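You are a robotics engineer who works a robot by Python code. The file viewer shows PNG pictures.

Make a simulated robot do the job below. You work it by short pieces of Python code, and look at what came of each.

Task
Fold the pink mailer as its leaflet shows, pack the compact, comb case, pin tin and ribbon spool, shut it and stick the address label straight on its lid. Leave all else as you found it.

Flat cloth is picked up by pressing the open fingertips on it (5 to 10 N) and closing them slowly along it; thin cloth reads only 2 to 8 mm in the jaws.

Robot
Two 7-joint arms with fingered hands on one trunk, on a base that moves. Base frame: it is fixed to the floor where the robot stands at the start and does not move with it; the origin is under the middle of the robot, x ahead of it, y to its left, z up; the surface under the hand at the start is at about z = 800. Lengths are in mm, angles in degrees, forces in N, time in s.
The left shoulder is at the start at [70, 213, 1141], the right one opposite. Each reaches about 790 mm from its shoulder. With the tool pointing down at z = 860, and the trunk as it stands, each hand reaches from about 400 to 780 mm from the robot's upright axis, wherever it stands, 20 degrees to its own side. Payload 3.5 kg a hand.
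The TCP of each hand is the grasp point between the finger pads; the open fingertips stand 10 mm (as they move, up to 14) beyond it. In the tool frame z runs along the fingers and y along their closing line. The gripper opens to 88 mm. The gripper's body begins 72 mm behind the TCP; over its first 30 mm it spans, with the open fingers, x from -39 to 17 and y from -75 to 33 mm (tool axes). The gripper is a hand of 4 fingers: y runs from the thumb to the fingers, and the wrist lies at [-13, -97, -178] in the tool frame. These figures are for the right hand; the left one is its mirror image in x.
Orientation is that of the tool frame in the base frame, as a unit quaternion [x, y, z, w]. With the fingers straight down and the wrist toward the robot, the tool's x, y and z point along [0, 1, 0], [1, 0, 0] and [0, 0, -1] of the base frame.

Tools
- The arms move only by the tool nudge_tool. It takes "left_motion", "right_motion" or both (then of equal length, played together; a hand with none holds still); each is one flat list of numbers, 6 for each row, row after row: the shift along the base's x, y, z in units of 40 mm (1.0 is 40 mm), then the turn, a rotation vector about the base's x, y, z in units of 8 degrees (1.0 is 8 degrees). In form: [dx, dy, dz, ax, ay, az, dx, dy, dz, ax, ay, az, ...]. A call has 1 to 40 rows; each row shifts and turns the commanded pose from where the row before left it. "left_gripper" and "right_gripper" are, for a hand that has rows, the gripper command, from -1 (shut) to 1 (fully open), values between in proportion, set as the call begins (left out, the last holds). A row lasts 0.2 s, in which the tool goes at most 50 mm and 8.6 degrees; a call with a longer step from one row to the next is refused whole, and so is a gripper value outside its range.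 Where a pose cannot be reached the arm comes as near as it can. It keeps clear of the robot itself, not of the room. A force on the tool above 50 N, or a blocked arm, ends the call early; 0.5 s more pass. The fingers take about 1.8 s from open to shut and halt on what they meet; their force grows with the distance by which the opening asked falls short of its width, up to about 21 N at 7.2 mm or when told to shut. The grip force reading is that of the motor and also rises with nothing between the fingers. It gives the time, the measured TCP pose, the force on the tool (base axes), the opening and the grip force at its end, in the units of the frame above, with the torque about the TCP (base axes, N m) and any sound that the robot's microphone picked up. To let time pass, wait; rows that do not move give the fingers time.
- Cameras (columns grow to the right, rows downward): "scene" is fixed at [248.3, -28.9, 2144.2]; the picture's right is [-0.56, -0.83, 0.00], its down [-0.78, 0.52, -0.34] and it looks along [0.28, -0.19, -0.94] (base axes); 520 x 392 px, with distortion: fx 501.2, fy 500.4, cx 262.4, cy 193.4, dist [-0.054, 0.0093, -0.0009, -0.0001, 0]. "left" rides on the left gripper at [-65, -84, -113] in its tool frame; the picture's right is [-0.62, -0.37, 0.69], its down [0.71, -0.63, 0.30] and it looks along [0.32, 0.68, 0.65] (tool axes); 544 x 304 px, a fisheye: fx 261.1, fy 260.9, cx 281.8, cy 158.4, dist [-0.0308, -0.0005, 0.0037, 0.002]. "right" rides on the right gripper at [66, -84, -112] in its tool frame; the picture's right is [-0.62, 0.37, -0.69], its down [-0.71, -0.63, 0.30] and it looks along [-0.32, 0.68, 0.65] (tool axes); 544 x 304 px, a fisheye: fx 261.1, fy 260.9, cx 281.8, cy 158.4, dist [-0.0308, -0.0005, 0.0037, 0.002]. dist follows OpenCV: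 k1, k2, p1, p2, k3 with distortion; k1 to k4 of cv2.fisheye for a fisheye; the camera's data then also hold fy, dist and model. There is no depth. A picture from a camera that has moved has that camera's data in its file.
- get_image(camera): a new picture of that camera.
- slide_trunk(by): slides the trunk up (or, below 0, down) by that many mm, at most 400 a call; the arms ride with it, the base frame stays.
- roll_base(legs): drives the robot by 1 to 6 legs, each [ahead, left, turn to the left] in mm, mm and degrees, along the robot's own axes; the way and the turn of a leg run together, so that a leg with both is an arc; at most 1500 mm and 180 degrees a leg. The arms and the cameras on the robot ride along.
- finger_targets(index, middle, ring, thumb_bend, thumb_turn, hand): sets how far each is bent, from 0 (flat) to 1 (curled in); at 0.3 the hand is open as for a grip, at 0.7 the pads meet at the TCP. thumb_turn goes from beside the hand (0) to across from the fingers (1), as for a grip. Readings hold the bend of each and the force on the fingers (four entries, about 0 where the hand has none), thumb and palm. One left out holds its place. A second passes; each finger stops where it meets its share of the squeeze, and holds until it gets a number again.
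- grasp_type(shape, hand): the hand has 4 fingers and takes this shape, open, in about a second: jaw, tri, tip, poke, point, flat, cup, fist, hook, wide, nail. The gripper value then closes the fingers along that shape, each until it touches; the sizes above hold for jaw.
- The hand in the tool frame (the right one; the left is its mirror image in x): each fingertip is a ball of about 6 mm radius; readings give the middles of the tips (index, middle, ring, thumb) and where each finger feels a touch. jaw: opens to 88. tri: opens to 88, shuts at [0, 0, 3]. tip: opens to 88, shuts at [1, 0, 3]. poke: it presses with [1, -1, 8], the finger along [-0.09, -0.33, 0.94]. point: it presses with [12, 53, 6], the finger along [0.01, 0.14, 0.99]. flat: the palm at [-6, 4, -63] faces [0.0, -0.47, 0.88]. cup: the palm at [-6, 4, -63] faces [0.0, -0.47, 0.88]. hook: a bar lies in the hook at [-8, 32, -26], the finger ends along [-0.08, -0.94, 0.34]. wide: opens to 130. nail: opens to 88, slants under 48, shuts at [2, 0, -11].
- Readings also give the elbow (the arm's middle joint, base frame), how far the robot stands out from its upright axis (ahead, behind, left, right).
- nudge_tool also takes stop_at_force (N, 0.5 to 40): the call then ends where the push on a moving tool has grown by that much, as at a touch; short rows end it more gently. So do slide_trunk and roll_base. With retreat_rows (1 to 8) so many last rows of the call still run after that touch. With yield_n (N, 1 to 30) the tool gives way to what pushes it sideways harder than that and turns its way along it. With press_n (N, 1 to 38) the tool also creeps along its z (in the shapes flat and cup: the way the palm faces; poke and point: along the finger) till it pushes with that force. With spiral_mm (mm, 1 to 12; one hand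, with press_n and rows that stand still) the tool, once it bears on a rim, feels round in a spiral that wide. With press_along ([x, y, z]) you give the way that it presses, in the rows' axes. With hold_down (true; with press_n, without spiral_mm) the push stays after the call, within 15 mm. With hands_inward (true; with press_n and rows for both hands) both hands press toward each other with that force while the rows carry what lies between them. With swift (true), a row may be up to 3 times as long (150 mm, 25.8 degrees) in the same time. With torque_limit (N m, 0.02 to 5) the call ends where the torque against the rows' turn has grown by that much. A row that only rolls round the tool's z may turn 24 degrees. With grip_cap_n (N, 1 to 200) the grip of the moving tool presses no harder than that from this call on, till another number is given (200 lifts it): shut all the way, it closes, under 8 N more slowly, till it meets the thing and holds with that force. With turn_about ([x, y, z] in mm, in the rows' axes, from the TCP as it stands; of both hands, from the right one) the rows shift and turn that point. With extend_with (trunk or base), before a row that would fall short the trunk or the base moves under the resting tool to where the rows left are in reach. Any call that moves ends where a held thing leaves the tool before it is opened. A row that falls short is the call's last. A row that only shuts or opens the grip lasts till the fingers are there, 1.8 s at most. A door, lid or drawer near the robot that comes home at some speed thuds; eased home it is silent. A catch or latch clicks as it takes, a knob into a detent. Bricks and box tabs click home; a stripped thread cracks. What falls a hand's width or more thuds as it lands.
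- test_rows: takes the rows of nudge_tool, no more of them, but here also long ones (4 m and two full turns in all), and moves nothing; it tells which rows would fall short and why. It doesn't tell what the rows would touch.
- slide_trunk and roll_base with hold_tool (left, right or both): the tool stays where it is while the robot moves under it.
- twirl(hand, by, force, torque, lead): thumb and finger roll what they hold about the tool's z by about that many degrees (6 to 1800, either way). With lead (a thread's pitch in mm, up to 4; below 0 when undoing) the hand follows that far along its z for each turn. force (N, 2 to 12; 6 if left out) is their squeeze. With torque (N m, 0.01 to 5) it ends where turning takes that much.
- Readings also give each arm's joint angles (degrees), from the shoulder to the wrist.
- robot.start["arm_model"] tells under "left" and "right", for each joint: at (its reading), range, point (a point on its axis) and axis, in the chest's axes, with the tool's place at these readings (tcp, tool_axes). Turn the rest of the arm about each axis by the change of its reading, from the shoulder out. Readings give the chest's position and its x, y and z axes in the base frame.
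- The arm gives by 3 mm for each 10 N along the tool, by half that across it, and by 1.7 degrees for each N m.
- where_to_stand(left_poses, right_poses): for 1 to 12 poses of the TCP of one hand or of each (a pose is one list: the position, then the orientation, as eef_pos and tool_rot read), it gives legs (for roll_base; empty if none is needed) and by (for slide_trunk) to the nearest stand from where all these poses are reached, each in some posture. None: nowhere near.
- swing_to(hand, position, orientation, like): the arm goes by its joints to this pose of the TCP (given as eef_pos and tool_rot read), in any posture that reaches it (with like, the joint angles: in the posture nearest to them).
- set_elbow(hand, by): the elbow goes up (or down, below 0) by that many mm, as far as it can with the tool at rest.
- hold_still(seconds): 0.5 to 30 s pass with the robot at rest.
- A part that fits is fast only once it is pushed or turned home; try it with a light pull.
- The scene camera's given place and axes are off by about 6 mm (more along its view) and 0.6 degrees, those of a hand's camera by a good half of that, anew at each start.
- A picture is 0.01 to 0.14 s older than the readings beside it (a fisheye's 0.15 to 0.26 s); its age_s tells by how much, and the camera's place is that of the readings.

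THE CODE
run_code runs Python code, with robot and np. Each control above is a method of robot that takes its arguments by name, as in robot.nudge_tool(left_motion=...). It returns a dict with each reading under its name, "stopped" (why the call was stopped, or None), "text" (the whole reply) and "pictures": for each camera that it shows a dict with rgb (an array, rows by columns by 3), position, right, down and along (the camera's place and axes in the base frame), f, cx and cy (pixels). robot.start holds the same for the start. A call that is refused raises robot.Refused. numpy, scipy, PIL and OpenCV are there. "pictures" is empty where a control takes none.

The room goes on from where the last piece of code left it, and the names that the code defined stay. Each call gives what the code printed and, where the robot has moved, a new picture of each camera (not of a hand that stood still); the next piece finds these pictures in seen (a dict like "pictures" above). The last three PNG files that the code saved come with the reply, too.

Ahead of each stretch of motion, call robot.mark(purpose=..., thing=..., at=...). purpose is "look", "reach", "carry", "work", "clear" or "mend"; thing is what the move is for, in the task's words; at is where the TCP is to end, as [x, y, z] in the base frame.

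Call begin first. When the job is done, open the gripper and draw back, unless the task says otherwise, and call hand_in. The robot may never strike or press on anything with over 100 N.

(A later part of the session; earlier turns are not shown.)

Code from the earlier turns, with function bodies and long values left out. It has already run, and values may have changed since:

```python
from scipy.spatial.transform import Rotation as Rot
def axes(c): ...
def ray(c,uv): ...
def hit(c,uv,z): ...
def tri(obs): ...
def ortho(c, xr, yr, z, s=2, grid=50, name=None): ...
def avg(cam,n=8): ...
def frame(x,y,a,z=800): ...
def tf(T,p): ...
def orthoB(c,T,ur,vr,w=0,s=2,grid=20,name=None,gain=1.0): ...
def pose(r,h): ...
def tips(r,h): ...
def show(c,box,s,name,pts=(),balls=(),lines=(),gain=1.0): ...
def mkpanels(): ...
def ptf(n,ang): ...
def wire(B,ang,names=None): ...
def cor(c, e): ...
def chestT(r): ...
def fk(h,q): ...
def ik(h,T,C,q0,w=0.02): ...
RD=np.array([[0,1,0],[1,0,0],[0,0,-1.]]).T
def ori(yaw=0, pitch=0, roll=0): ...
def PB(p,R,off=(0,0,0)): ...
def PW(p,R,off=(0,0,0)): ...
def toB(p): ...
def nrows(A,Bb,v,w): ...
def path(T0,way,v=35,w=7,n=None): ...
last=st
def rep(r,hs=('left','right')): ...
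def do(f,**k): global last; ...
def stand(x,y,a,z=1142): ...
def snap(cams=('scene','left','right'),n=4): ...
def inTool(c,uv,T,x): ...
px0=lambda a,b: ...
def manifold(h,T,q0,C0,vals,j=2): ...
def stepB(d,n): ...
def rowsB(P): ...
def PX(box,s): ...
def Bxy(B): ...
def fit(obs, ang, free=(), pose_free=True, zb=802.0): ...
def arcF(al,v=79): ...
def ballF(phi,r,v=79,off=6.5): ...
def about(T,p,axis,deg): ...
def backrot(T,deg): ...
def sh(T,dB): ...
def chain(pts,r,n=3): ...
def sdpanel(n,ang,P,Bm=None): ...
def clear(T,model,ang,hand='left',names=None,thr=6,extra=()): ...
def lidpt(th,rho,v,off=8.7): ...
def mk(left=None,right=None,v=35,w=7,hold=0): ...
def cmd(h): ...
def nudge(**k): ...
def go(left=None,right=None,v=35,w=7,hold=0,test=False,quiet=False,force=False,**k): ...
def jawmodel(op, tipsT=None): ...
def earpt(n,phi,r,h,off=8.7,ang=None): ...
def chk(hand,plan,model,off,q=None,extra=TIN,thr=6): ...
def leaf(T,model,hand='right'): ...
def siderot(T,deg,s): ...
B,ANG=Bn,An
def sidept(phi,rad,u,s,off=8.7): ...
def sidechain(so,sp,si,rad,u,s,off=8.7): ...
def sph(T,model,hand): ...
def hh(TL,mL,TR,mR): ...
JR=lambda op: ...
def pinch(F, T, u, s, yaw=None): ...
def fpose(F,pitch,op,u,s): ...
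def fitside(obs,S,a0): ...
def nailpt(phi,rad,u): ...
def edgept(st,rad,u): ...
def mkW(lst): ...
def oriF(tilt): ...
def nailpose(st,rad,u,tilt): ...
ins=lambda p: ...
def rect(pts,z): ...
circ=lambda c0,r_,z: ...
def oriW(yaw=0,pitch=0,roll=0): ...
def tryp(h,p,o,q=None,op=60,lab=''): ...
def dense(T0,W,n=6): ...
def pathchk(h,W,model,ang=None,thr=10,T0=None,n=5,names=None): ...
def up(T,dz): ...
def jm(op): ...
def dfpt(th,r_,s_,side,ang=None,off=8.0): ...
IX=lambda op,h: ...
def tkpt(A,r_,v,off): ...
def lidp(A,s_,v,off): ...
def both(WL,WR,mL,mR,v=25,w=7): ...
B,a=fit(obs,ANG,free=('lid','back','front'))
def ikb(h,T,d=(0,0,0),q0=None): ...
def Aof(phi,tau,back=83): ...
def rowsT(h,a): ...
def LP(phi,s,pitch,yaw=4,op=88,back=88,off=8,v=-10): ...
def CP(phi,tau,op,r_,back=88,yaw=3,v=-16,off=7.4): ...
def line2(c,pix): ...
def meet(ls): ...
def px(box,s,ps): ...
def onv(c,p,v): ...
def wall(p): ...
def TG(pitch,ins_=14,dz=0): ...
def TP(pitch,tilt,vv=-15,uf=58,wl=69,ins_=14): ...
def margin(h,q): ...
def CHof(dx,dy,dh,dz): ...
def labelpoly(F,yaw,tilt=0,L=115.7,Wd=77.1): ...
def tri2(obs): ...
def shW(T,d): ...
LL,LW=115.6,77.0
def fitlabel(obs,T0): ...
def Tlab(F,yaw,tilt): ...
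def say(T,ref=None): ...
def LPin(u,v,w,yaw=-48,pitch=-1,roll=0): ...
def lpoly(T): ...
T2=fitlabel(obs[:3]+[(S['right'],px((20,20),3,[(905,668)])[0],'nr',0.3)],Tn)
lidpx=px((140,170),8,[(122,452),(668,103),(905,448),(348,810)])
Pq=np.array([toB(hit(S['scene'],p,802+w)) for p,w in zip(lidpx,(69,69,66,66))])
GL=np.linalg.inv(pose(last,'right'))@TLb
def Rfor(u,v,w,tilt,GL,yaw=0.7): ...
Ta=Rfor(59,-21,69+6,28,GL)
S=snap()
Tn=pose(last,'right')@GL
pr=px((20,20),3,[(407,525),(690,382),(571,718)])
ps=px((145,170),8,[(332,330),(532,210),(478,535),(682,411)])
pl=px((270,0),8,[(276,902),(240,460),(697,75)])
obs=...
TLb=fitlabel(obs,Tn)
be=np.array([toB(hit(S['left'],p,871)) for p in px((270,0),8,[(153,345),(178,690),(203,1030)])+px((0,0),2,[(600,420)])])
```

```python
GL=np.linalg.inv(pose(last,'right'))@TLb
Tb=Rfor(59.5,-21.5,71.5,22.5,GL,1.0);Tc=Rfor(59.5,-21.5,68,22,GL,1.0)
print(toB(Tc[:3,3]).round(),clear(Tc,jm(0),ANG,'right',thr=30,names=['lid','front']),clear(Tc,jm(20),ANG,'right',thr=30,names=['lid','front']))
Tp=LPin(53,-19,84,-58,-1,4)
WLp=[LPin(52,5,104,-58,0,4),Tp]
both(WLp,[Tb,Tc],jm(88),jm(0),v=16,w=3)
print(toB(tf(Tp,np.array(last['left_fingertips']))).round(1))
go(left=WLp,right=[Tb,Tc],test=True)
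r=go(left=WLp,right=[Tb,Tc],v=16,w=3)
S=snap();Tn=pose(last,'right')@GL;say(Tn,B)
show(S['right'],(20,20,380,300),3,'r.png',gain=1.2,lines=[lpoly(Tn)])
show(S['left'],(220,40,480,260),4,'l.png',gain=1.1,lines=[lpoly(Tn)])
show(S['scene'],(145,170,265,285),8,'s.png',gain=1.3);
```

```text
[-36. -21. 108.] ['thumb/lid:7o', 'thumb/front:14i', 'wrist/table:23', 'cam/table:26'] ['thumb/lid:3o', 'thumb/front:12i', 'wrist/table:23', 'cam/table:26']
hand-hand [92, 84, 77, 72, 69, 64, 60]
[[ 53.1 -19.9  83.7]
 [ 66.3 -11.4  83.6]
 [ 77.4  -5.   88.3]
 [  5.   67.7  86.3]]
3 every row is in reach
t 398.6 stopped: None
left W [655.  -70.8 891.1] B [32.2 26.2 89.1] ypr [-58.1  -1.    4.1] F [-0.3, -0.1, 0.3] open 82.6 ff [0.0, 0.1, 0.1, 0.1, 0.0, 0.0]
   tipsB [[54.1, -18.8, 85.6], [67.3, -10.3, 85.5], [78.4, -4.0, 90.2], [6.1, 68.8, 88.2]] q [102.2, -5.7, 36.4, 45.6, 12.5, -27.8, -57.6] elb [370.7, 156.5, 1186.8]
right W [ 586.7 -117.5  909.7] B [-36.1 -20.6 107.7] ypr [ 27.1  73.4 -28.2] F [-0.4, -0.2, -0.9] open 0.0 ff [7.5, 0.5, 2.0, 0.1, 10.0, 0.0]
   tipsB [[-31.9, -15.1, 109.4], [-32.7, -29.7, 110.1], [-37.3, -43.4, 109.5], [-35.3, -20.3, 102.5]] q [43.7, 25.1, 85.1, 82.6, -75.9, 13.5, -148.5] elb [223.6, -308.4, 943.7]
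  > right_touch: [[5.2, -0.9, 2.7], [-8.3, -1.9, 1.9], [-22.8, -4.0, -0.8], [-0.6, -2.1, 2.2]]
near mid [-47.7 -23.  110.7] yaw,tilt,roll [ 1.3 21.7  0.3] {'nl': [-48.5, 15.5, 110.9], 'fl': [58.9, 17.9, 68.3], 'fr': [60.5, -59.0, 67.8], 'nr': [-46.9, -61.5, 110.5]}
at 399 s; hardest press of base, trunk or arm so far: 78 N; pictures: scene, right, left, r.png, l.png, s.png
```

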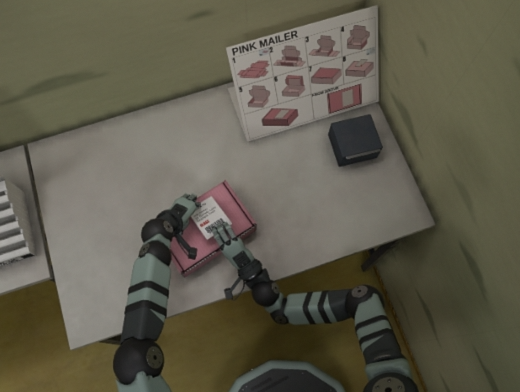

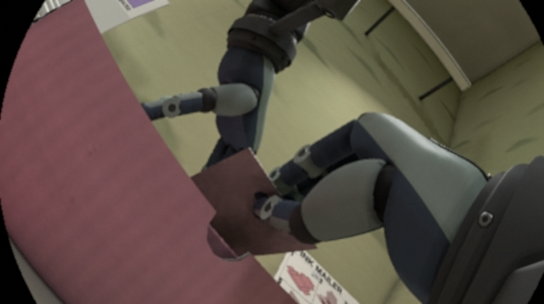

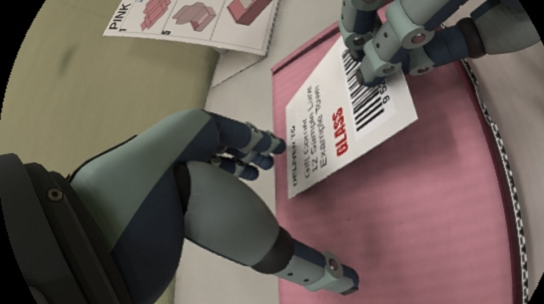

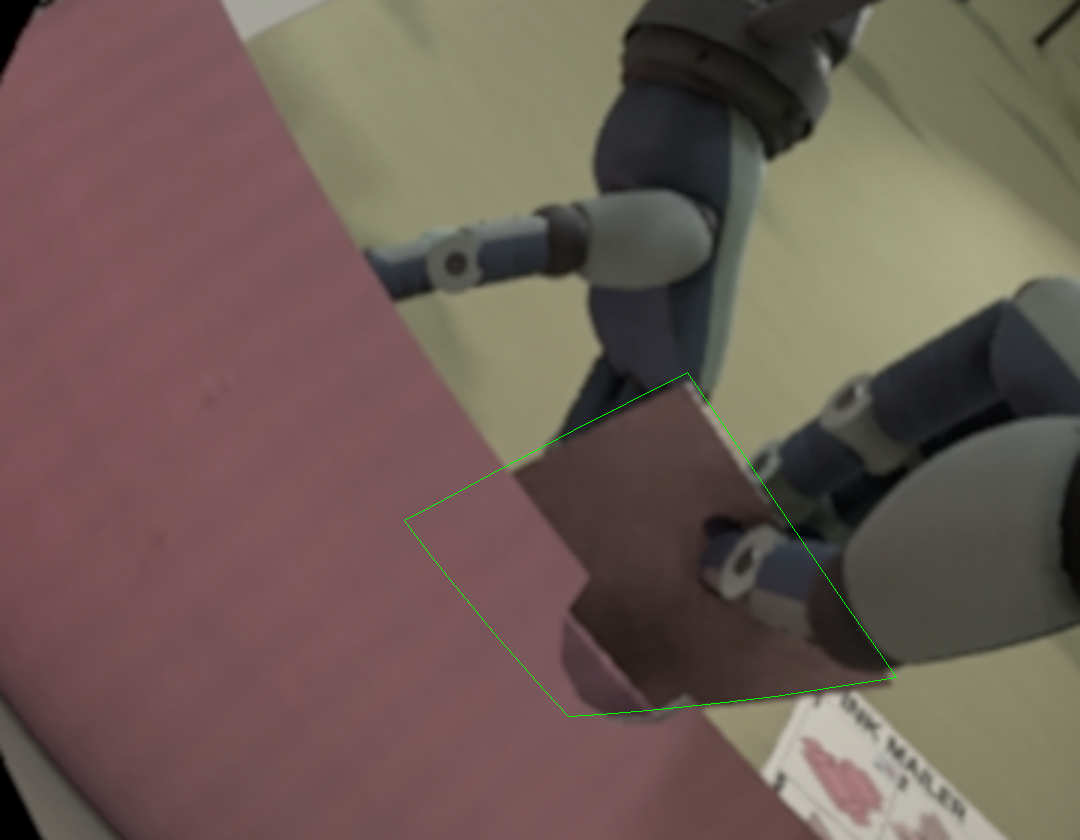

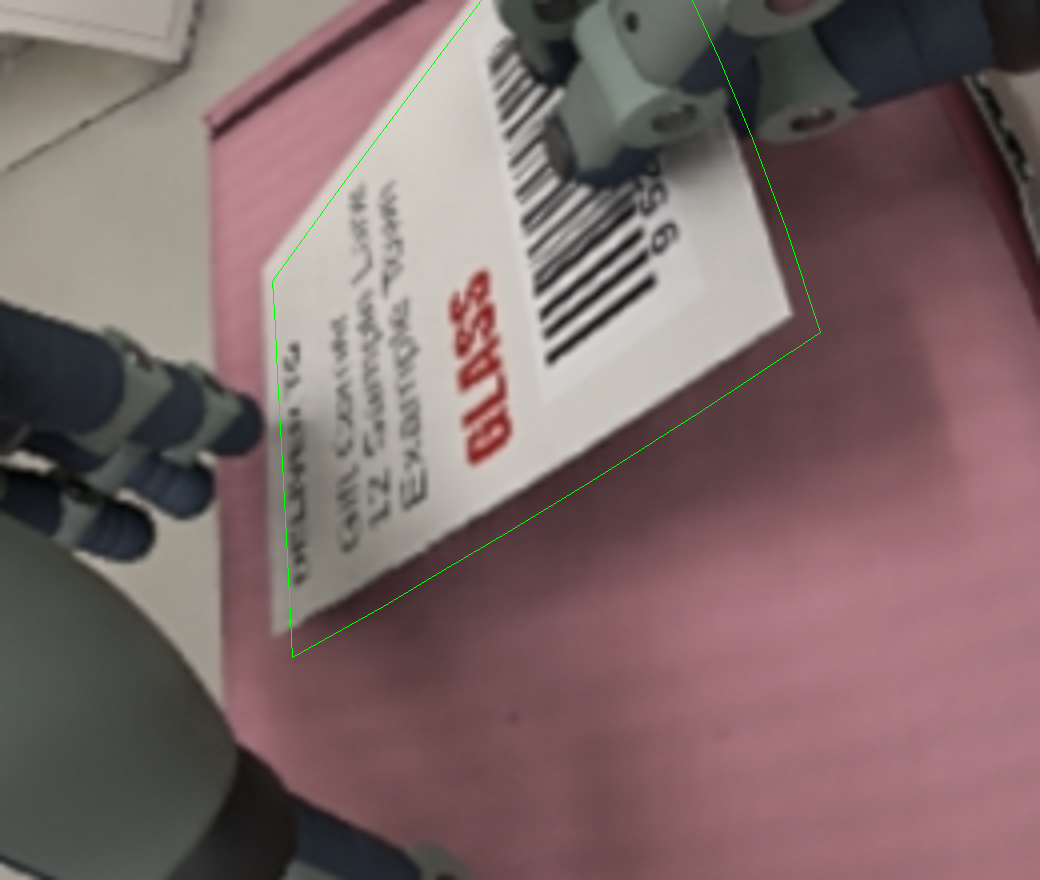

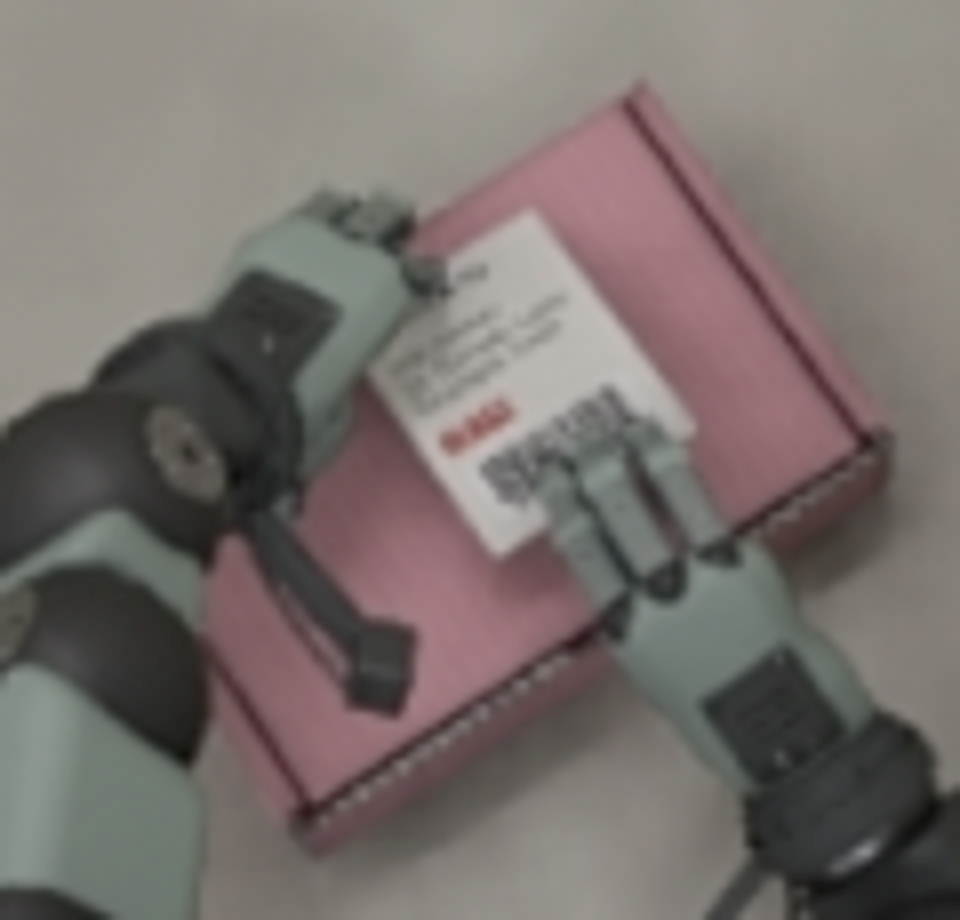

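```python
e1=np.array([toB(hit(S['left'],p,870.5)) for p in px((220,40),4,[(262,270),(273,635)])]);e2=np.array([toB(hit(S['left'],p,871)) for p in px((220,40),4,[(208,130),(214,330),(221,600),(227,720)])])
print(e1.round(1),e2.round(1))
print('label',np.degrees(np.arctan(-np.polyfit(e1[:,1],e1[:,0],1)[0])).round(1),'lid',np.degrees(np.arctan(-np.polyfit(e2[:,1],e2[:,0],1)[0])).round(1))
ps=px((145,170),8,[(530,209),(497,558),(697,435)]);pl=px((220,40),4,[(273,635),(262,270),(793,316)]);pr=px((20,20),3,[(688,380),(893,683)])
obs=[(S['scene'],p,n,3) for p,n in zip(ps,('fr','nl','nr'))]+[(S['left'],p,n,0.7) for p,n in zip(pl,('fl','fr','nl'))]+[(S['right'],p,n,0.7) for p,n in zip(pr,('nl','nr'))]
TLb=fitlabel(obs,Tn);say(TLb,B)
```

```text
[[ 62.6 -62.4  68.5]
 [ 63.1  13.2  68.5]] [[  78.4 -110.9   69. ]
 [  77.   -54.3   69. ]
 [  76.1    4.    69. ]
 [  75.1   26.9   69. ]]
label -0.4 lid 1.3
res [ 1.1 -1.3 -0.6 -0.3  2.1 -1.8 -0.6  1.7  1.1  0.3  0.9  1.3  0.6 -1.1
  0.5  0.6]
near mid [-47.  -24.1 110.5] yaw,tilt,roll [ 0.7 20.6  2.4] {'nl': [-46.9, 14.4, 112.0], 'fl': [61.3, 15.6, 71.2], 'fr': [61.1, -61.3, 68.2], 'nr': [-47.1, -62.6, 109.0]}
at 399 s; hardest press of base, trunk or arm so far: 78 N; pictures: none, as the robot has not moved
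```

```python
robot.mark(purpose='work',thing='address label (hold its far end on the lid)',at=up(pose(last,'left'),-7)[:3,3].round().tolist())
r=nudge(left_motion=[-0.07,-0.03,0,0,0,0]+[0]*6*4,press_n=4,press_along=[0,0,-1],hold_down=True);rep(r)
S=snap()
show(S['left'],(220,40,480,260),4,'l.png',gain=1.1)
show(S['scene'],(145,170,265,285),8,'s.png',gain=1.3);
```

```text
t 400.0 stopped: None
left W [651.9 -71.4 882.4] B [29.1 25.6 80.4] ypr [-58.2  -0.9   4.1] F [0.2, 0.0, 1.5] open 82.6 ff [1.3, 0.1, 0.1, 0.0, 0.0, 0.0]
   tipsB [[51.8, -19.8, 76.7], [64.2, -11.0, 76.9], [75.2, -4.7, 81.6], [3.1, 68.3, 79.4]] q [101.7, -5.5, 36.3, 46.7, 12.1, -26.3, -57.6] elb [371.9, 157.1, 1182.5]
right W [ 587.1 -117.6  909.6] B [-35.7 -20.7 107.6] ypr [ 27.2  73.4 -28.2] F [-0.9, 0.1, -0.4] open 0.0 ff [7.0, 0.3, 3.0, 0.0, 10.5, 0.0]
   tipsB [[-32.2, -16.2, 108.3], [-32.2, -29.8, 110.0], [-36.9, -44.5, 110.0], [-35.1, -21.8, 102.9]] q [43.8, 25.1, 85.1, 82.5, -75.8, 13.6, -148.4] elb [223.6, -308.4, 943.7]
  > left_mean force: [0.06, 0.06, 0.76]
  > left_touch: [[-7.3, 48.1, 5.9], -, -, -]
  > right_mean force: [0.15, 0.04, -0.09]
  > right_touch: [[3.6, -1.3, 2.5], [-8.6, -2.3, 1.6], [-22.3, -4.3, -1.3], [-0.6, -2.1, 2.3]]
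at 400 s; hardest press of base, trunk or arm so far: 78 N; pictures: scene, left, l.png, s.png
```

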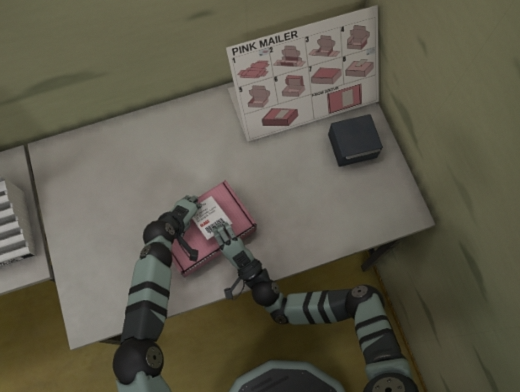

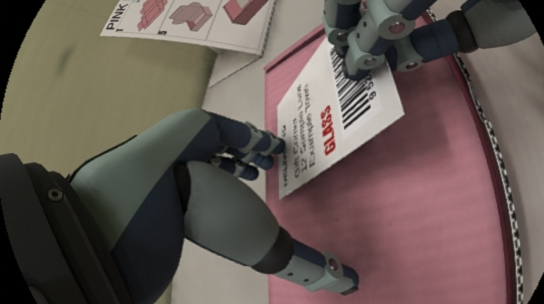

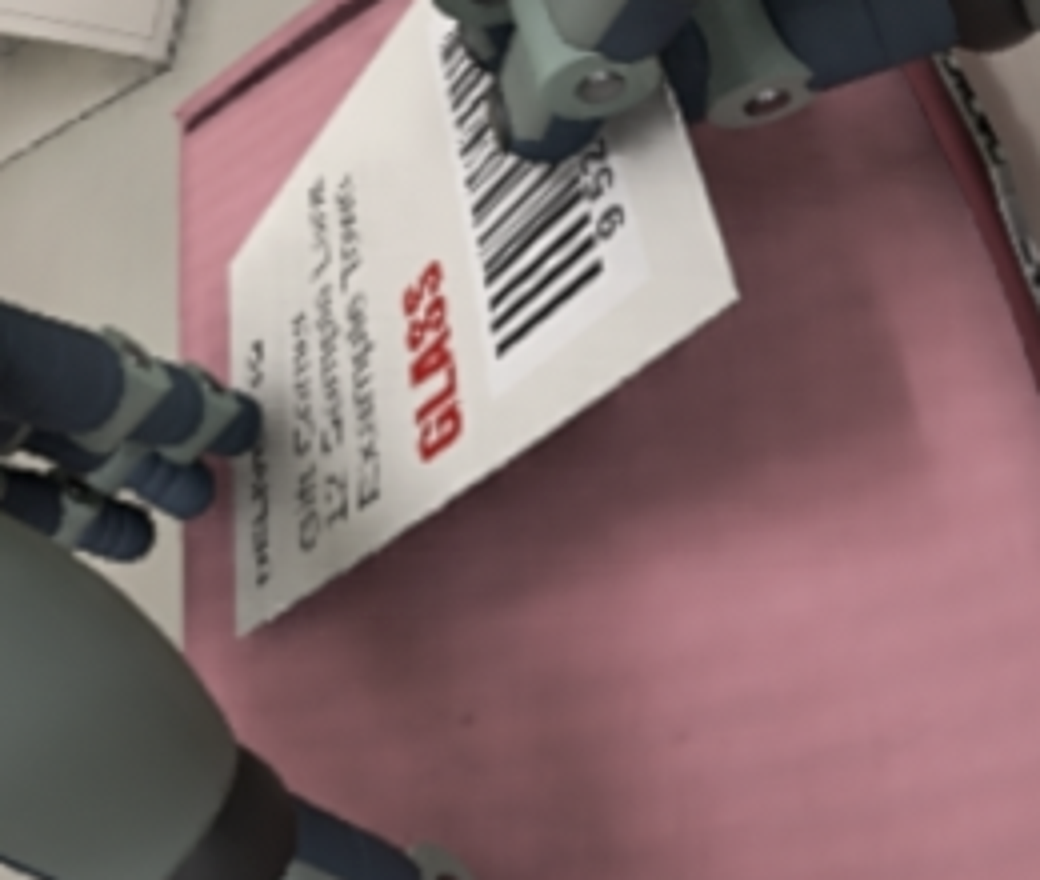

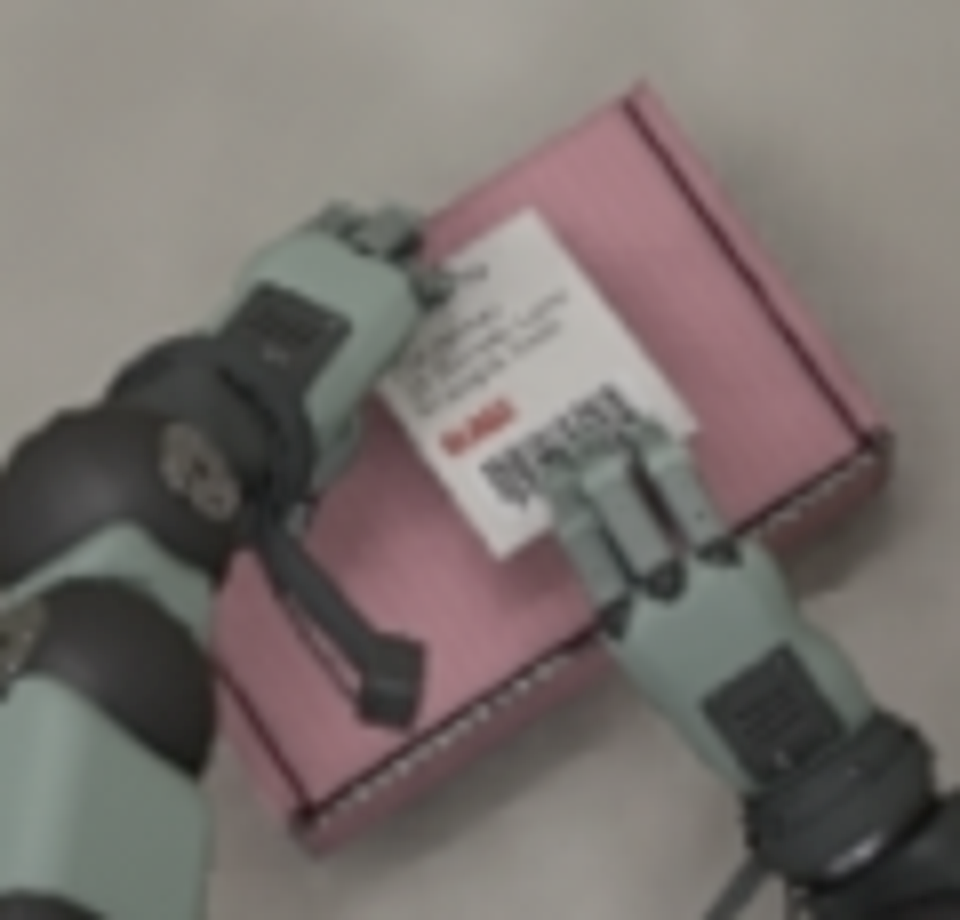

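```python
robot.mark(purpose='clear',thing='address label',at=(pose(last,'right')[:3,3]+[-50,0,12]).round().tolist())
rows=[[0,0,2/40,0,0,0],[0,0,2/40,0,0,0],[-4/40,0,1/40,0,0,0],[-9/40,0,1/40,0,0,0],[-12/40,0,1/40,0,0,0],[-13/40,0,2/40,0,0,0],[-12/40,0,3/40,0,0,0]]
a=dict(right_motion=np.ravel(rows).tolist());print(robot.test_rows(**a)['text'].split('\n')[0])
for T in rowsT('right',a): print(clear(T,jm(18),ANG,'right',thr=8,names=['lid','front']),end=' ')
r=nudge(**a,right_gripper=2*18/88-1);rep(r)
S=snap()
show(S['left'],(220,20,544,280),3,'l.png',gain=1.1)
show(S['scene'],(145,170,265,285),8,'s.png',gain=1.3);
```

```text
every row is in reach
['thumb/lid:5o'] ['thumb/lid:7o'] ['thumb/lid:8o'] [] [] [] [] t 402.0 stopped: None
left W [652.4 -74.2 880.4] B [29.6 22.8 78.4] ypr [-58.1  -0.7   4.1] F [0.1, 0.6, 4.1] open 81.5 ff [0.0, 4.0, 0.0, 0.0, 0.1, 0.0]
   tipsB [[52.1, -21.0, 75.9], [64.0, -15.2, 75.1], [75.7, -7.4, 79.7], [2.5, 66.2, 77.9]] q [101.4, -5.6, 36.3, 46.4, 12.0, -26.1, -57.6] elb [372.7, 155.7, 1184.4]
right W [ 537.1 -120.8  921.1] B [-85.6 -24.  119.1] ypr [ 27.   73.3 -28. ] F [0.4, 0.4, 0.4] open 20.2 ff [0.1, 0.0, 0.1, 0.0, 0.0, 0.0]
   tipsB [[-78.8, -18.1, 132.3], [-78.5, -31.1, 133.9], [-81.4, -45.3, 136.4], [-87.7, -25.4, 103.3]] q [35.7, 30.7, 91.0, 98.6, -76.1, 9.2, -160.9] elb [190.5, -332.3, 925.5]
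  > left_touch: [-, [5.7, 51.3, 8.9], -, -]
at 403 s; hardest press of base, trunk or arm so far: 78 N; pictures: scene, right, l.png, s.png
```

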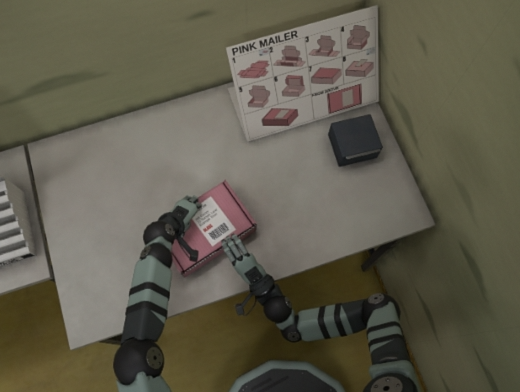

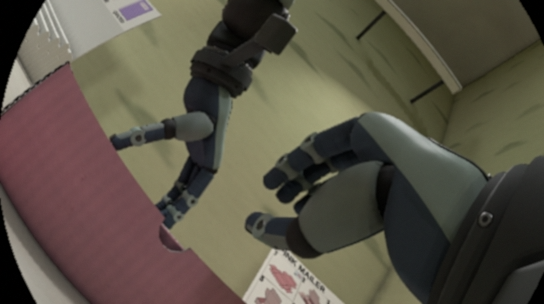

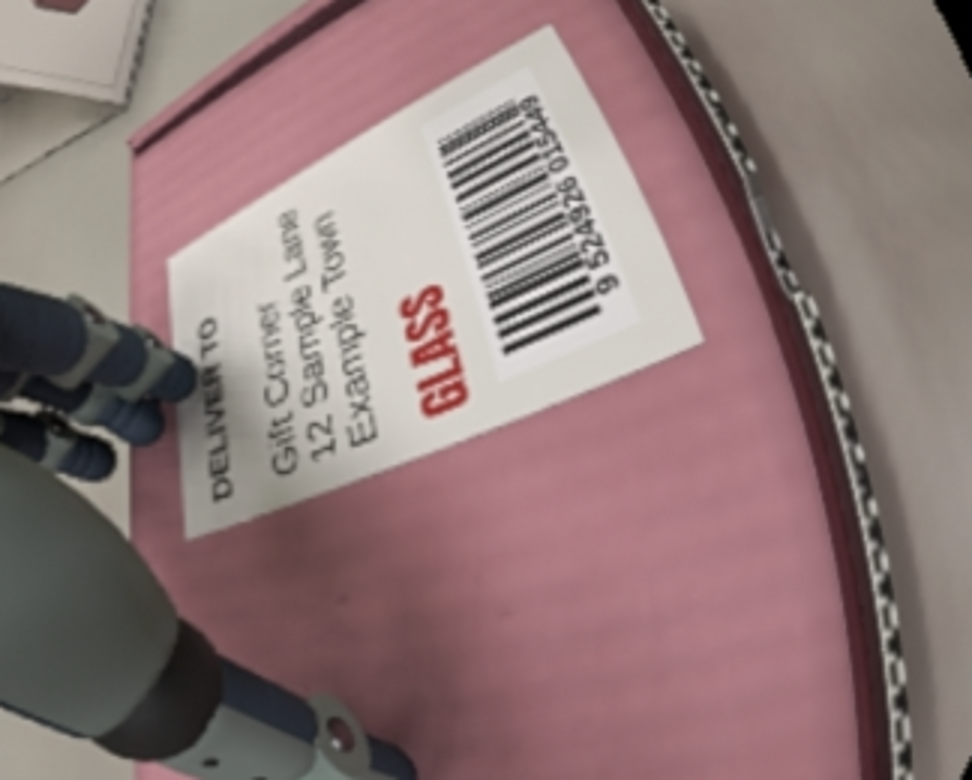

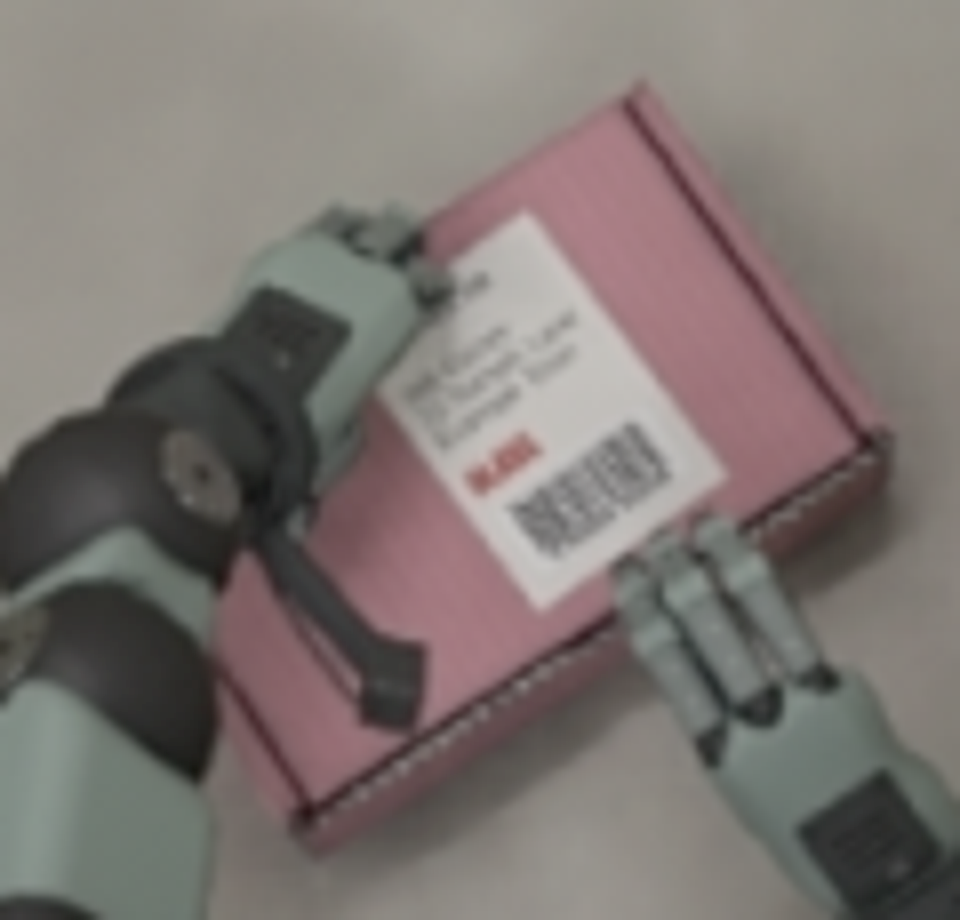

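```python
def lidhit(c,p):
    x=toB(hit(c,p,870.5))
    for _ in range(3): x=toB(hit(c,p,802+69-(74-x[0])*3/144))
    return x
Q=np.array([lidhit(S['left'],p) for p in px((220,20),3,[(186,538),(168,259),(552,25),(705,341)])]);print(Q.round(1))
ang_=lambda d,o:round(float(np.degrees(np.arctan2(d[1],d[0]))-o),1)
print('L',ang_(Q[0]-Q[1],90),ang_(Q[3]-Q[2],90),ang_(Q[0]-Q[3],0),ang_(Q[1]-Q[2],0))
E=np.array([lidhit(S['left'],p) for p in px((220,20),3,[(133,152),(132,540),(617,2),(760,290),(858,770),(350,3)])]);print(E.round(1))
print('lid L',ang_(E[1]-E[0],90),ang_(E[4]-E[2],90),ang_(E[0]-E[5],0))
Q2=np.array([lidhit(S['scene'],p) for p in px((145,170),8,[(524,209),(732,479),(538,614),(382,388)])]);print(Q2.round(1))
print('scene',ang_(Q2[0]-Q2[1],0),ang_(Q2[2]-Q2[1],90),ang_(Q2[3]-Q2[2],0))
orthoB(S['left'],B,(-90,90),(-125,75),w=67.5,s=5,name='l.png',gain=1.2)
orthoB(S['scene'],B,(-100,100),(-130,130),w=68,s=4,name='s.png',gain=1.4);
```

```text
[[ 56.9  16.6  68.6]
 [ 61.6 -58.9  68.7]
 [-52.3 -64.3  66.4]
 [-57.1  10.4  66.3]]
L 3.6 3.7 3.1 2.7
[[  77.1 -107.4   69.1]
 [  75.5   13.7   69. ]
 [ -67.4  -61.9   66.1]
 [ -68.7    5.7   66. ]
 [ -69.6   77.1   66. ]
 [  -7.3 -107.    67.3]]
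lid L 0.7 0.9 -0.2
[[ 61.6 -58.1  68.7]
 [-55.  -66.   66.3]
 [-58.4  10.9  66.2]
 [ 34.5  13.8  68.2]]
scene 3.9 2.5 1.8
at 403 s; hardest press of base, trunk or arm so far: 78 N; pictures: l.png, s.png
```

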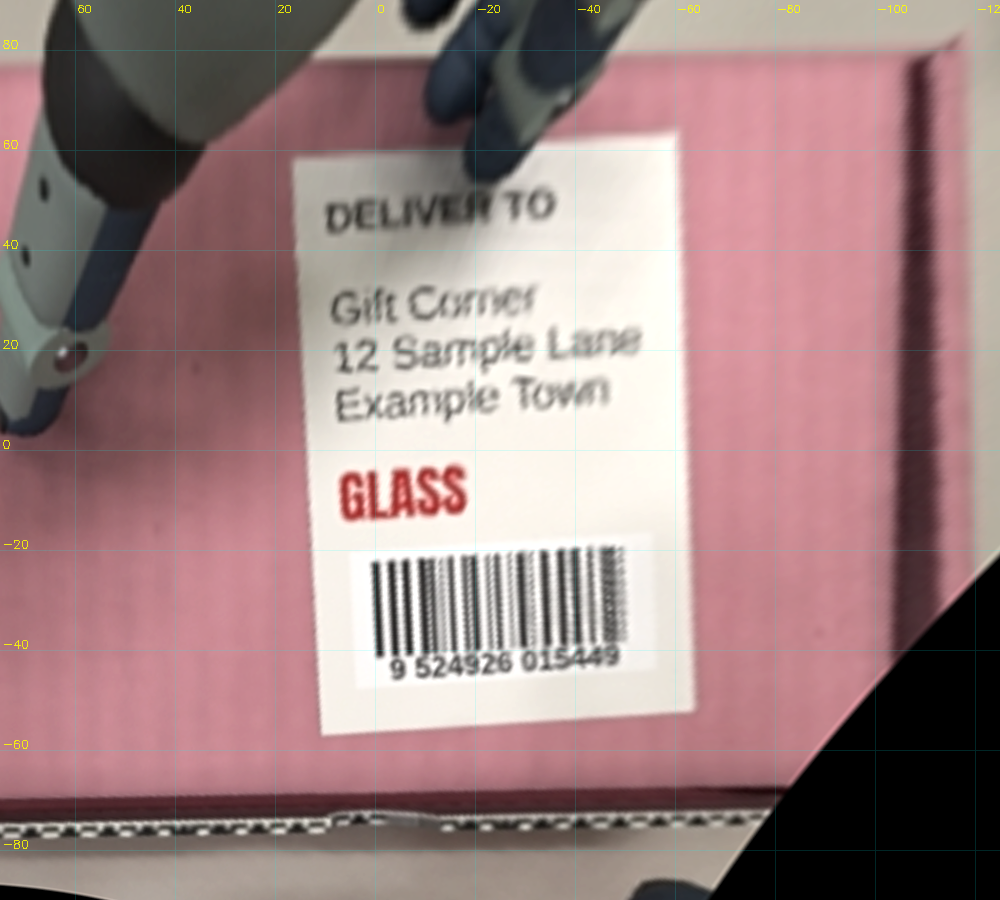

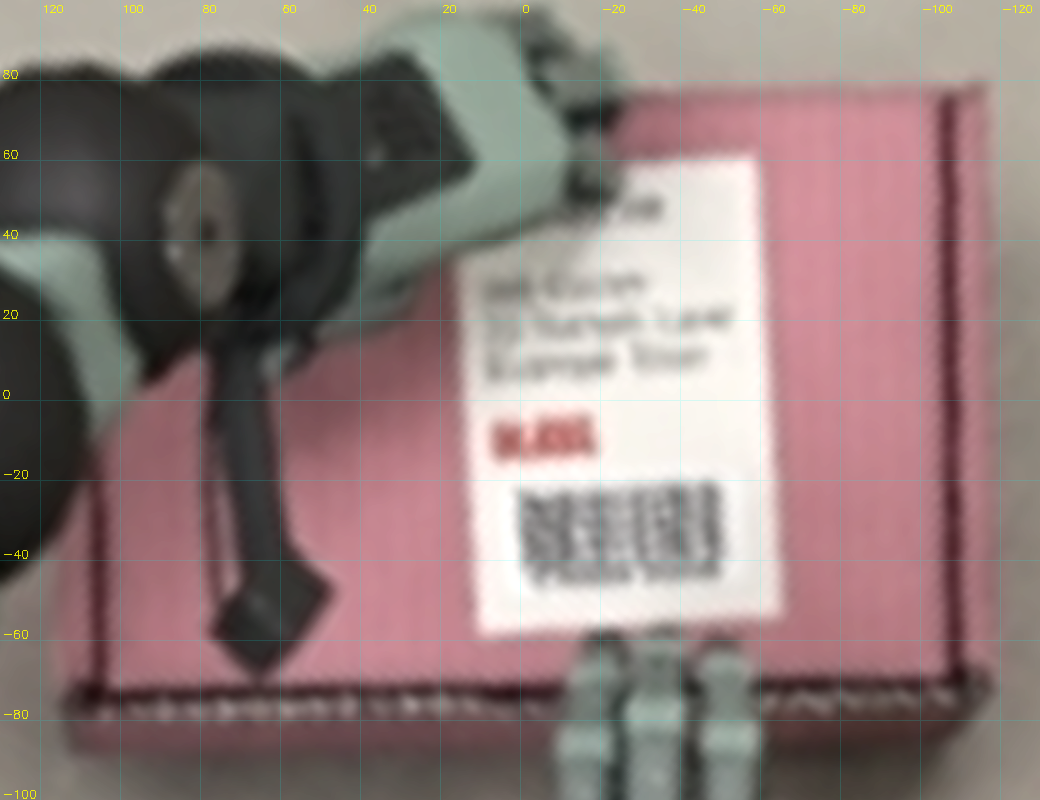

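```python
MR=np.array([-2,49.5,2.5])
def RPad(u,v,w,pitch=-4,yaw=0,roll=0): return PB((u,v,w),ori(yaw,pitch,roll),MR)
Tr1=RPad(-44,-27,80)
WR=[PB((-100,-28,140),ori(10,48,-10)),PB((-100,-26,125),ori(2,20,-2)),RPad(-44,-27,96,0),Tr1]
TL1=LPin(35,64,80,-62,-1,2)
WLh=[up(pose(last,'left'),14),LPin(38,58,92,-62,-1,2),TL1]
pathchk('right',WR,jm(88),thr=8,n=3)
both(WLh,WR,jm(88),jm(88),v=30,w=7)
go(left=WLh,right=WR,test=True)
for u,v in[(50,-3),(-48,-8),(-48,-46),(52,-42)]:
    T=RPad(u,v,74);print(u,v,round(hh(up(TL1,-5),jm(88),T,jm(88))),clear(T,jm(88),ANG,'right',thr=4,names=['front']),ikb('right',T,q0=[120,10,20,90,20,10,0]))
```

```text
right 0.6666666666666666 [ 523. -125.  942.] [  43.   39.   97.  122.  -65.   49. -168.] 0.0 elb [ 199. -369.  965.] []
right 1.6666666666666667 [ 523. -123.  927.] [  25.   17.  144.  121.  -22.   82. -169.] 3.4 elb [ 179. -274.  893.] []
right 2.0 [ 525. -122.  918.] [  28.   14.  144.  117.  -22.   88. -169.] 11.0 elb [ 194. -262.  898.] []
right 2.3333333333333335 [ 527. -122.  909.] [  30.   12.  144.  113.  -22.   94. -169.] 19.1 elb [ 207. -250.  904.] []
right 2.6666666666666665 [ 529. -122.  900.] [  33.    9.  144.  108.  -22.   99. -169.] 27.7 elb [ 220. -239.  910.] []
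right 3.0 [ 529. -122.  896.] [  33.    9.  144.  107.  -22.  100. -169.] 29.4 elb [ 221. -237.  910.] []
right 3.3333333333333335 [ 529. -122.  892.] [  33.    8.  144.  106.  -22.  100. -169.] 31.1 elb [ 222. -235.  911.] ['index/lid:7o', 'middle/lid:7o']
right 3.6666666666666665 [ 530. -122.  888.] [  33.    8.  144.  105.  -22.  101. -169.] 32.8 elb [ 223. -232.  911.] ['index/lid:2o', 'middle/lid:2o', 'ring/lid:5o']
hand-hand [56, 61, 70, 79, 86, 87, 90, 94, 98, 100, 101, 102]
12 right hand would fall short: row 10, 11, 12 (row 10: joint 3, 7 at its end (1 is at the shoulder); short by 8.0 mm and 6.0 degrees; another posture of the arm reaches the last pose; with extend_with the robot looks for a place from which the rows are in reach)
left fingertips at the last pose, as now bent (base frame): [[657.0, -33.0, 878.0], [670.0, -27.0, 878.0], [682.0, -21.0, 881.0], [615.0, 58.0, 881.0]]
right fingertips at the last pose, as now bent (base frame): [[544.0, -115.0, 885.0], [544.0, -129.0, 885.0], [544.0, -143.0, 888.0], [513.0, -120.0, 888.0]]
50 -3 48 [] ([116, -5, 23, 72, 21, -10, -6], 0.0, [322, -180, 1248])
-48 -8 92 [] ([127, 1, 27, 102, 24, 7, 0], 0.0, [296, -206, 1301])
-48 -46 119 [] ([128, 5, 24, 104, 21, 8, -5], 0.0, [291, -233, 1303])
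52 -42 86 [] ([116, -1, 21, 73, 18, -9, -10], 0.0, [321, -204, 1251])
at 405 s; hardest press of base, trunk or arm so far: 78 N; pictures: scene
```

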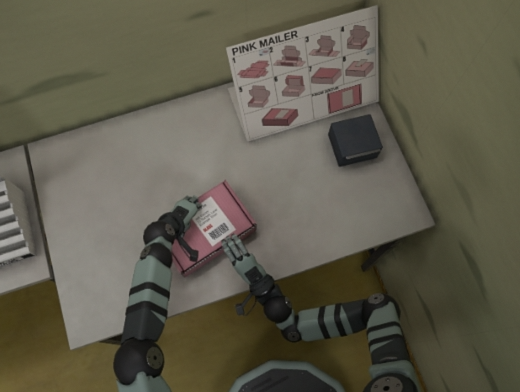

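```python
ML=np.array([1.5,48.5,2.5])
def LPad(u,v,w,yaw=-56,pitch=-4,roll=3): return PB((u,v,w),ori(yaw,pitch,roll),ML)
Trh=PB((-42,-91,79),ori(8,58,-6),(0,-49,1))
WR=[PB((-62,-62,134),ori(18,66,-18)),up(Trh,8),Trh]
WLh=[up(pose(last,'left'),9),LPad(-10,-22,88),LPad(-42,-26,78)]
pathchk('right',WR,jm(88),thr=6,n=3)
pathchk('left',WLh,jm(88),thr=3,n=3)
both(WLh,WR,jm(88),jm(88),v=18,w=5)
go(left=WLh,right=WR,test=True)
for u,v in[(-45,2),(48,6),(48,-22),(-45,-24),(-45,-51),(48,-48)]:
    T=LPad(u,v,73.5);print(u,v,round(hh(T,jm(88),up(Trh,-6),jm(88))),clear(T,jm(88),ANG,'left',thr=5,names=['front','spL']),ikb('left',T,q0=last['left_joint angles']),toB(tf(T,np.array(last['left_fingertips'])))[:,2].round(1))
```

```text
right 0.6666666666666666 [ 561. -159.  936.] [  41.   40.   94.  104.  -65.   21. -153.] 0.0 elb [ 190. -373.  962.] []
right 1.6666666666666667 [ 606. -184.  931.] [  47.   43.   98.  100.  -47.   29. -136.] 0.0 elb [ 200. -389.  988.] []
right 2.0 [ 606. -184.  928.] [  47.   43.   98.   99.  -48.   29. -136.] 0.0 elb [ 200. -388.  987.] ['thumb/lid:5o']
right 2.3333333333333335 [ 606. -184.  926.] [  47.   43.   98.   99.  -48.   28. -136.] 0.0 elb [ 200. -387.  986.] ['thumb/lid:2o']
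right 2.6666666666666665 [ 606. -184.  923.] [  47.   43.   98.   99.  -48.   28. -136.] 0.0 elb [ 200. -386.  985.] ['thumb/lid:-0o']
left 0.0 [652. -74. 883.] [101.  -7.  36.  44.  12. -28. -57.] 0.0 elb [ 372.  152. 1175.] ['index/lid:0o', 'middle/lid:1o', 'thumb/lid:2o']
left 0.6666666666666666 [652. -74. 889.] [102.  -7.  36.  44.  13. -28. -57.] 0.0 elb [ 372.  152. 1179.] []
left 1.6666666666666667 [584. -80. 896.] [112.  -3.  40.  69.  18. -16. -51.] 0.0 elb [ 365.  169. 1233.] []
left 2.6666666666666665 [552. -84. 886.] [114.  -2.  41.  78.  19. -10. -48.] 0.0 elb [ 362.  174. 1242.] ['index/lid:-0o', 'middle/lid:0o']
hand-hand [64, 54, 47, 39, 45, 48, 47]
4 every row is in reach
-45 2 74 [] ([115, 2, 40, 84, 17, -7, -49], 0.0, [364, 196, 1249]) [74.1 73.  77.3 81.8]
48 6 83 [] ([103, -4, 36, 49, 15, -28, -56], 0.0, [374, 164, 1189]) [74.1 73.  77.3 81.8]
48 -22 56 [] ([101, -10, 35, 42, 16, -31, -55], 0.0, [368, 138, 1174]) [74.1 73.  77.3 81.8]
-45 -24 49 [] ([114, -2, 41, 79, 18, -9, -48], 0.0, [363, 175, 1242]) [74.1 73.  77.3 81.8]
-45 -51 22 [] ([112, -6, 42, 74, 20, -10, -47], 0.0, [360, 154, 1233]) [74.1 73.  77.3 81.8]
48 -48 32 [] ([97, -15, 33, 31, 16, -35, -53], 0.0, [359, 112, 1153]) [74.1 73.  77.3 81.8]
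at 407 s; hardest press of base, trunk or arm so far: 78 N; pictures: scene
```

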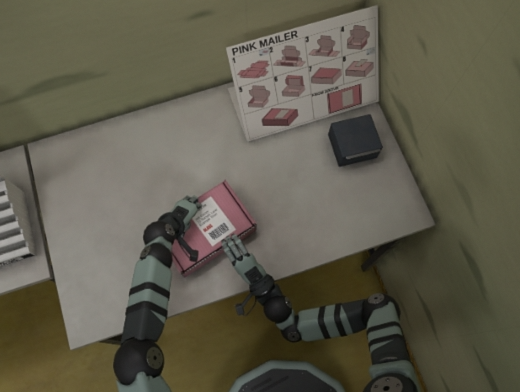

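```python
for yaw in(-56,-64,-72):
    print(yaw,[ikb('left',LPad(u,v,73.5,yaw),q0=last['left_joint angles'])[:2] for u,v in((45,-44),(38,-44))])
robot.mark(purpose='reach',thing='address label (to rub it down)',at=WLh[-1][:3,3].round().tolist())
r=go(left=WLh,right=WR,v=16,w=4,right_gripper=1)
robot.mark(purpose='work',thing='pink mailer (steady it)',at=up(Trh,-6)[:3,3].round().tolist())
r=nudge(right_motion=[0]*6*4,press_n=12,press_along=[0,0,-1],hold_down=True);rep(r)
S=snap()
orthoB(S['left'],B,(-90,90),(-125,75),w=67.5,s=5,name='l.png',gain=1.2);
```

```text
-56 [([99, -14, 34, 36, 16, -33, -53], 0.0), ([100, -12, 36, 41, 17, -30, -53], 0.0)]
-64 [([94, -15, 30, 26, 10, -42, -57], 0.0), ([97, -13, 33, 33, 11, -38, -58], 0.0)]
-72 [([87, -16, 25, 11, 0, -53, -57], 5.8), ([88, -16, 25, 12, 1, -53, -58], 0.5)]
t 409.9 stopped: None
left W [551.1 -84.5 882.3] B [-71.7  12.3  80.3] ypr [-55.8  -4.    2.9] F [-0.9, 0.4, -0.4] open 80.8 ff [0.0, 0.0, 0.0, 0.0, 0.0, 0.1]
   tipsB [[-47.7, -30.4, 75.0], [-36.1, -24.0, 73.9], [-24.4, -16.0, 78.3], [-100.5, 54.6, 82.8]] q [114.2, -1.9, 40.7, 79.9, 17.9, -8.4, -47.5] elb [360.9, 174.7, 1244.4]
right W [ 607.1 -183.   923.4] B [-15.6 -86.1 121.4] ypr [ 8.  57.9 -6.4] F [-0.5, -0.4, 0.4] open 87.9 ff [0.1, 0.0, 0.0, 0.1, 0.0, 0.1]
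   tipsB [[11.6, -77.5, 162.3], [14.1, -91.7, 162.8], [12.1, -106.0, 164.8], [-41.4, -90.6, 78.3]] q [47.2, 42.1, 96.8, 99.0, -49.3, 28.7, -136.9] elb [202.4, -386.1, 987.1]
t 411.3 stopped: None
left W [549.5 -83.3 883.3] B [-73.3  13.5  81.3] ypr [-55.9  -3.9   2.9] F [-0.2, -0.4, 0.6] open 80.8 ff [0.0, 0.0, 0.0, 0.1, 0.0, 0.0]
   tipsB [[-49.3, -29.2, 76.1], [-37.7, -22.9, 75.0], [-26.0, -14.8, 79.4], [-102.1, 55.8, 83.7]] q [114.0, -2.0, 40.7, 79.5, 17.8, -8.6, -47.6] elb [361.6, 174.2, 1245.3]
right W [ 603.9 -182.7  915.5] B [-18.8 -85.8 113.5] ypr [ 7.7 57.8 -6.1] F [-2.8, -0.4, 9.4] open 84.0 ff [0.1, 0.1, 0.0, 0.1, 10.4, 0.0]
   tipsB [[8.5, -77.4, 154.4], [11.0, -91.6, 154.9], [8.9, -105.9, 156.8], [-40.7, -90.0, 72.6]] q [46.8, 41.6, 96.1, 97.8, -49.9, 28.0, -136.3] elb [200.6, -384.9, 985.4]
  > left_mean force: [-0.03, -0.2, -0.14]
  > right_mean force: [-2.68, -0.37, 5.97]
  > right_touch: [-, -, -, [2.1, -53.0, 7.3]]
at 413 s; hardest press of base, trunk or arm so far: 78 N; pictures: scene, right, left, l.png
```

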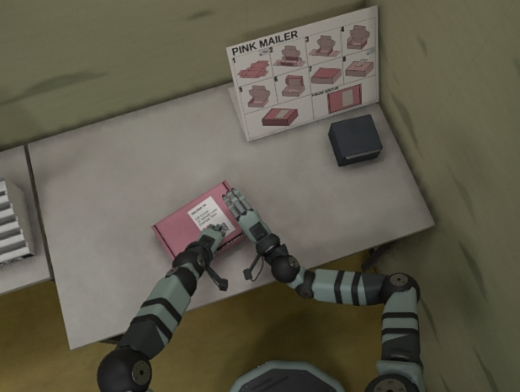

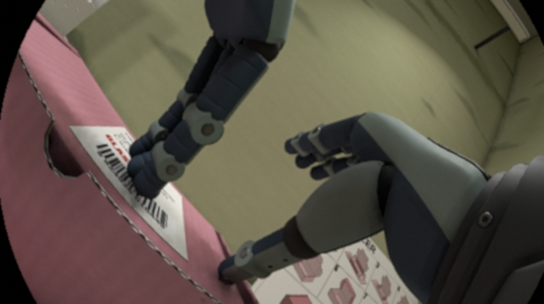

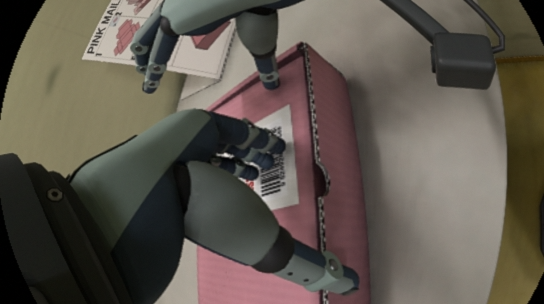

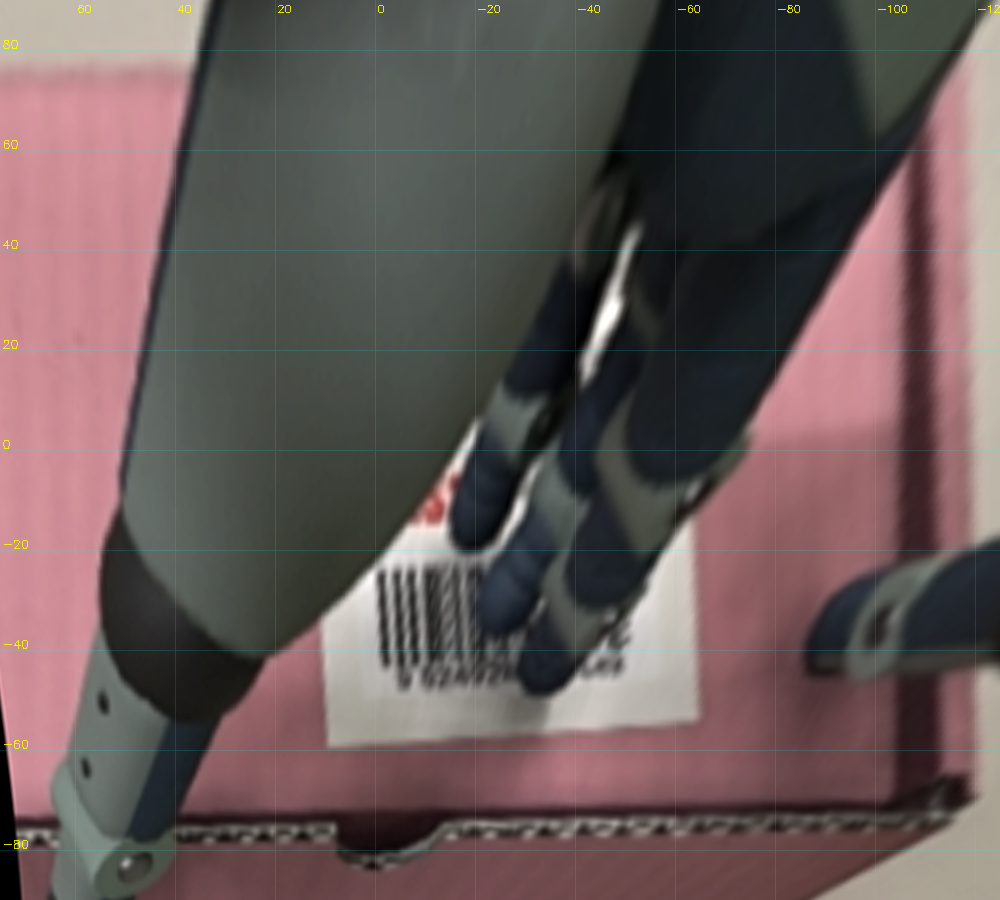

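```python
T0=pose(last,'left');T1=about(T0,tf(B,(55,-21,70)),[0,0,1],-2.6)
d=(T1[:3,3]-T0[:3,3])/40/3;print(d*120)
robot.mark(purpose='work',thing='address label (square it)',at=up(T1,-3)[:3,3].round().tolist())
r=nudge(left_motion=[0]*6*4+[d[0],d[1],0,0,0,-2.6/8/3]*3,press_n=2,press_along=[0,0,-1]);rep(r,('left',))
S=snap()
orthoB(S['left'],B,(-90,90),(-125,75),w=66.5,s=5,name='l.png',gain=1.2);
```

```text
[1.70606129 5.78219493 0.        ]
t 414.8 stopped: None
left W [552.3 -78.9 880. ] B [-70.5  17.9  78. ] ypr [-58.6  -3.4   3. ] F [-0.6, -0.5, 1.8] open 80.8 ff [0.1, 2.6, 0.0, 0.0, 0.1, 0.0]
   tipsB [[-48.5, -26.0, 73.2], [-36.0, -20.5, 73.1], [-24.6, -12.6, 76.5], [-97.2, 61.6, 80.0]] q [113.6, -0.8, 39.8, 79.7, 15.4, -9.4, -50.6] elb [365.6, 178.9, 1244.1]
  > left_touch: [-, [5.4, 53.8, 9.1], -, -]
  > right_touch: [-, -, -, [3.0, -56.0, 5.1]]
at 416 s; hardest press of base, trunk or arm so far: 78 N; pictures: scene, left, l.png
```

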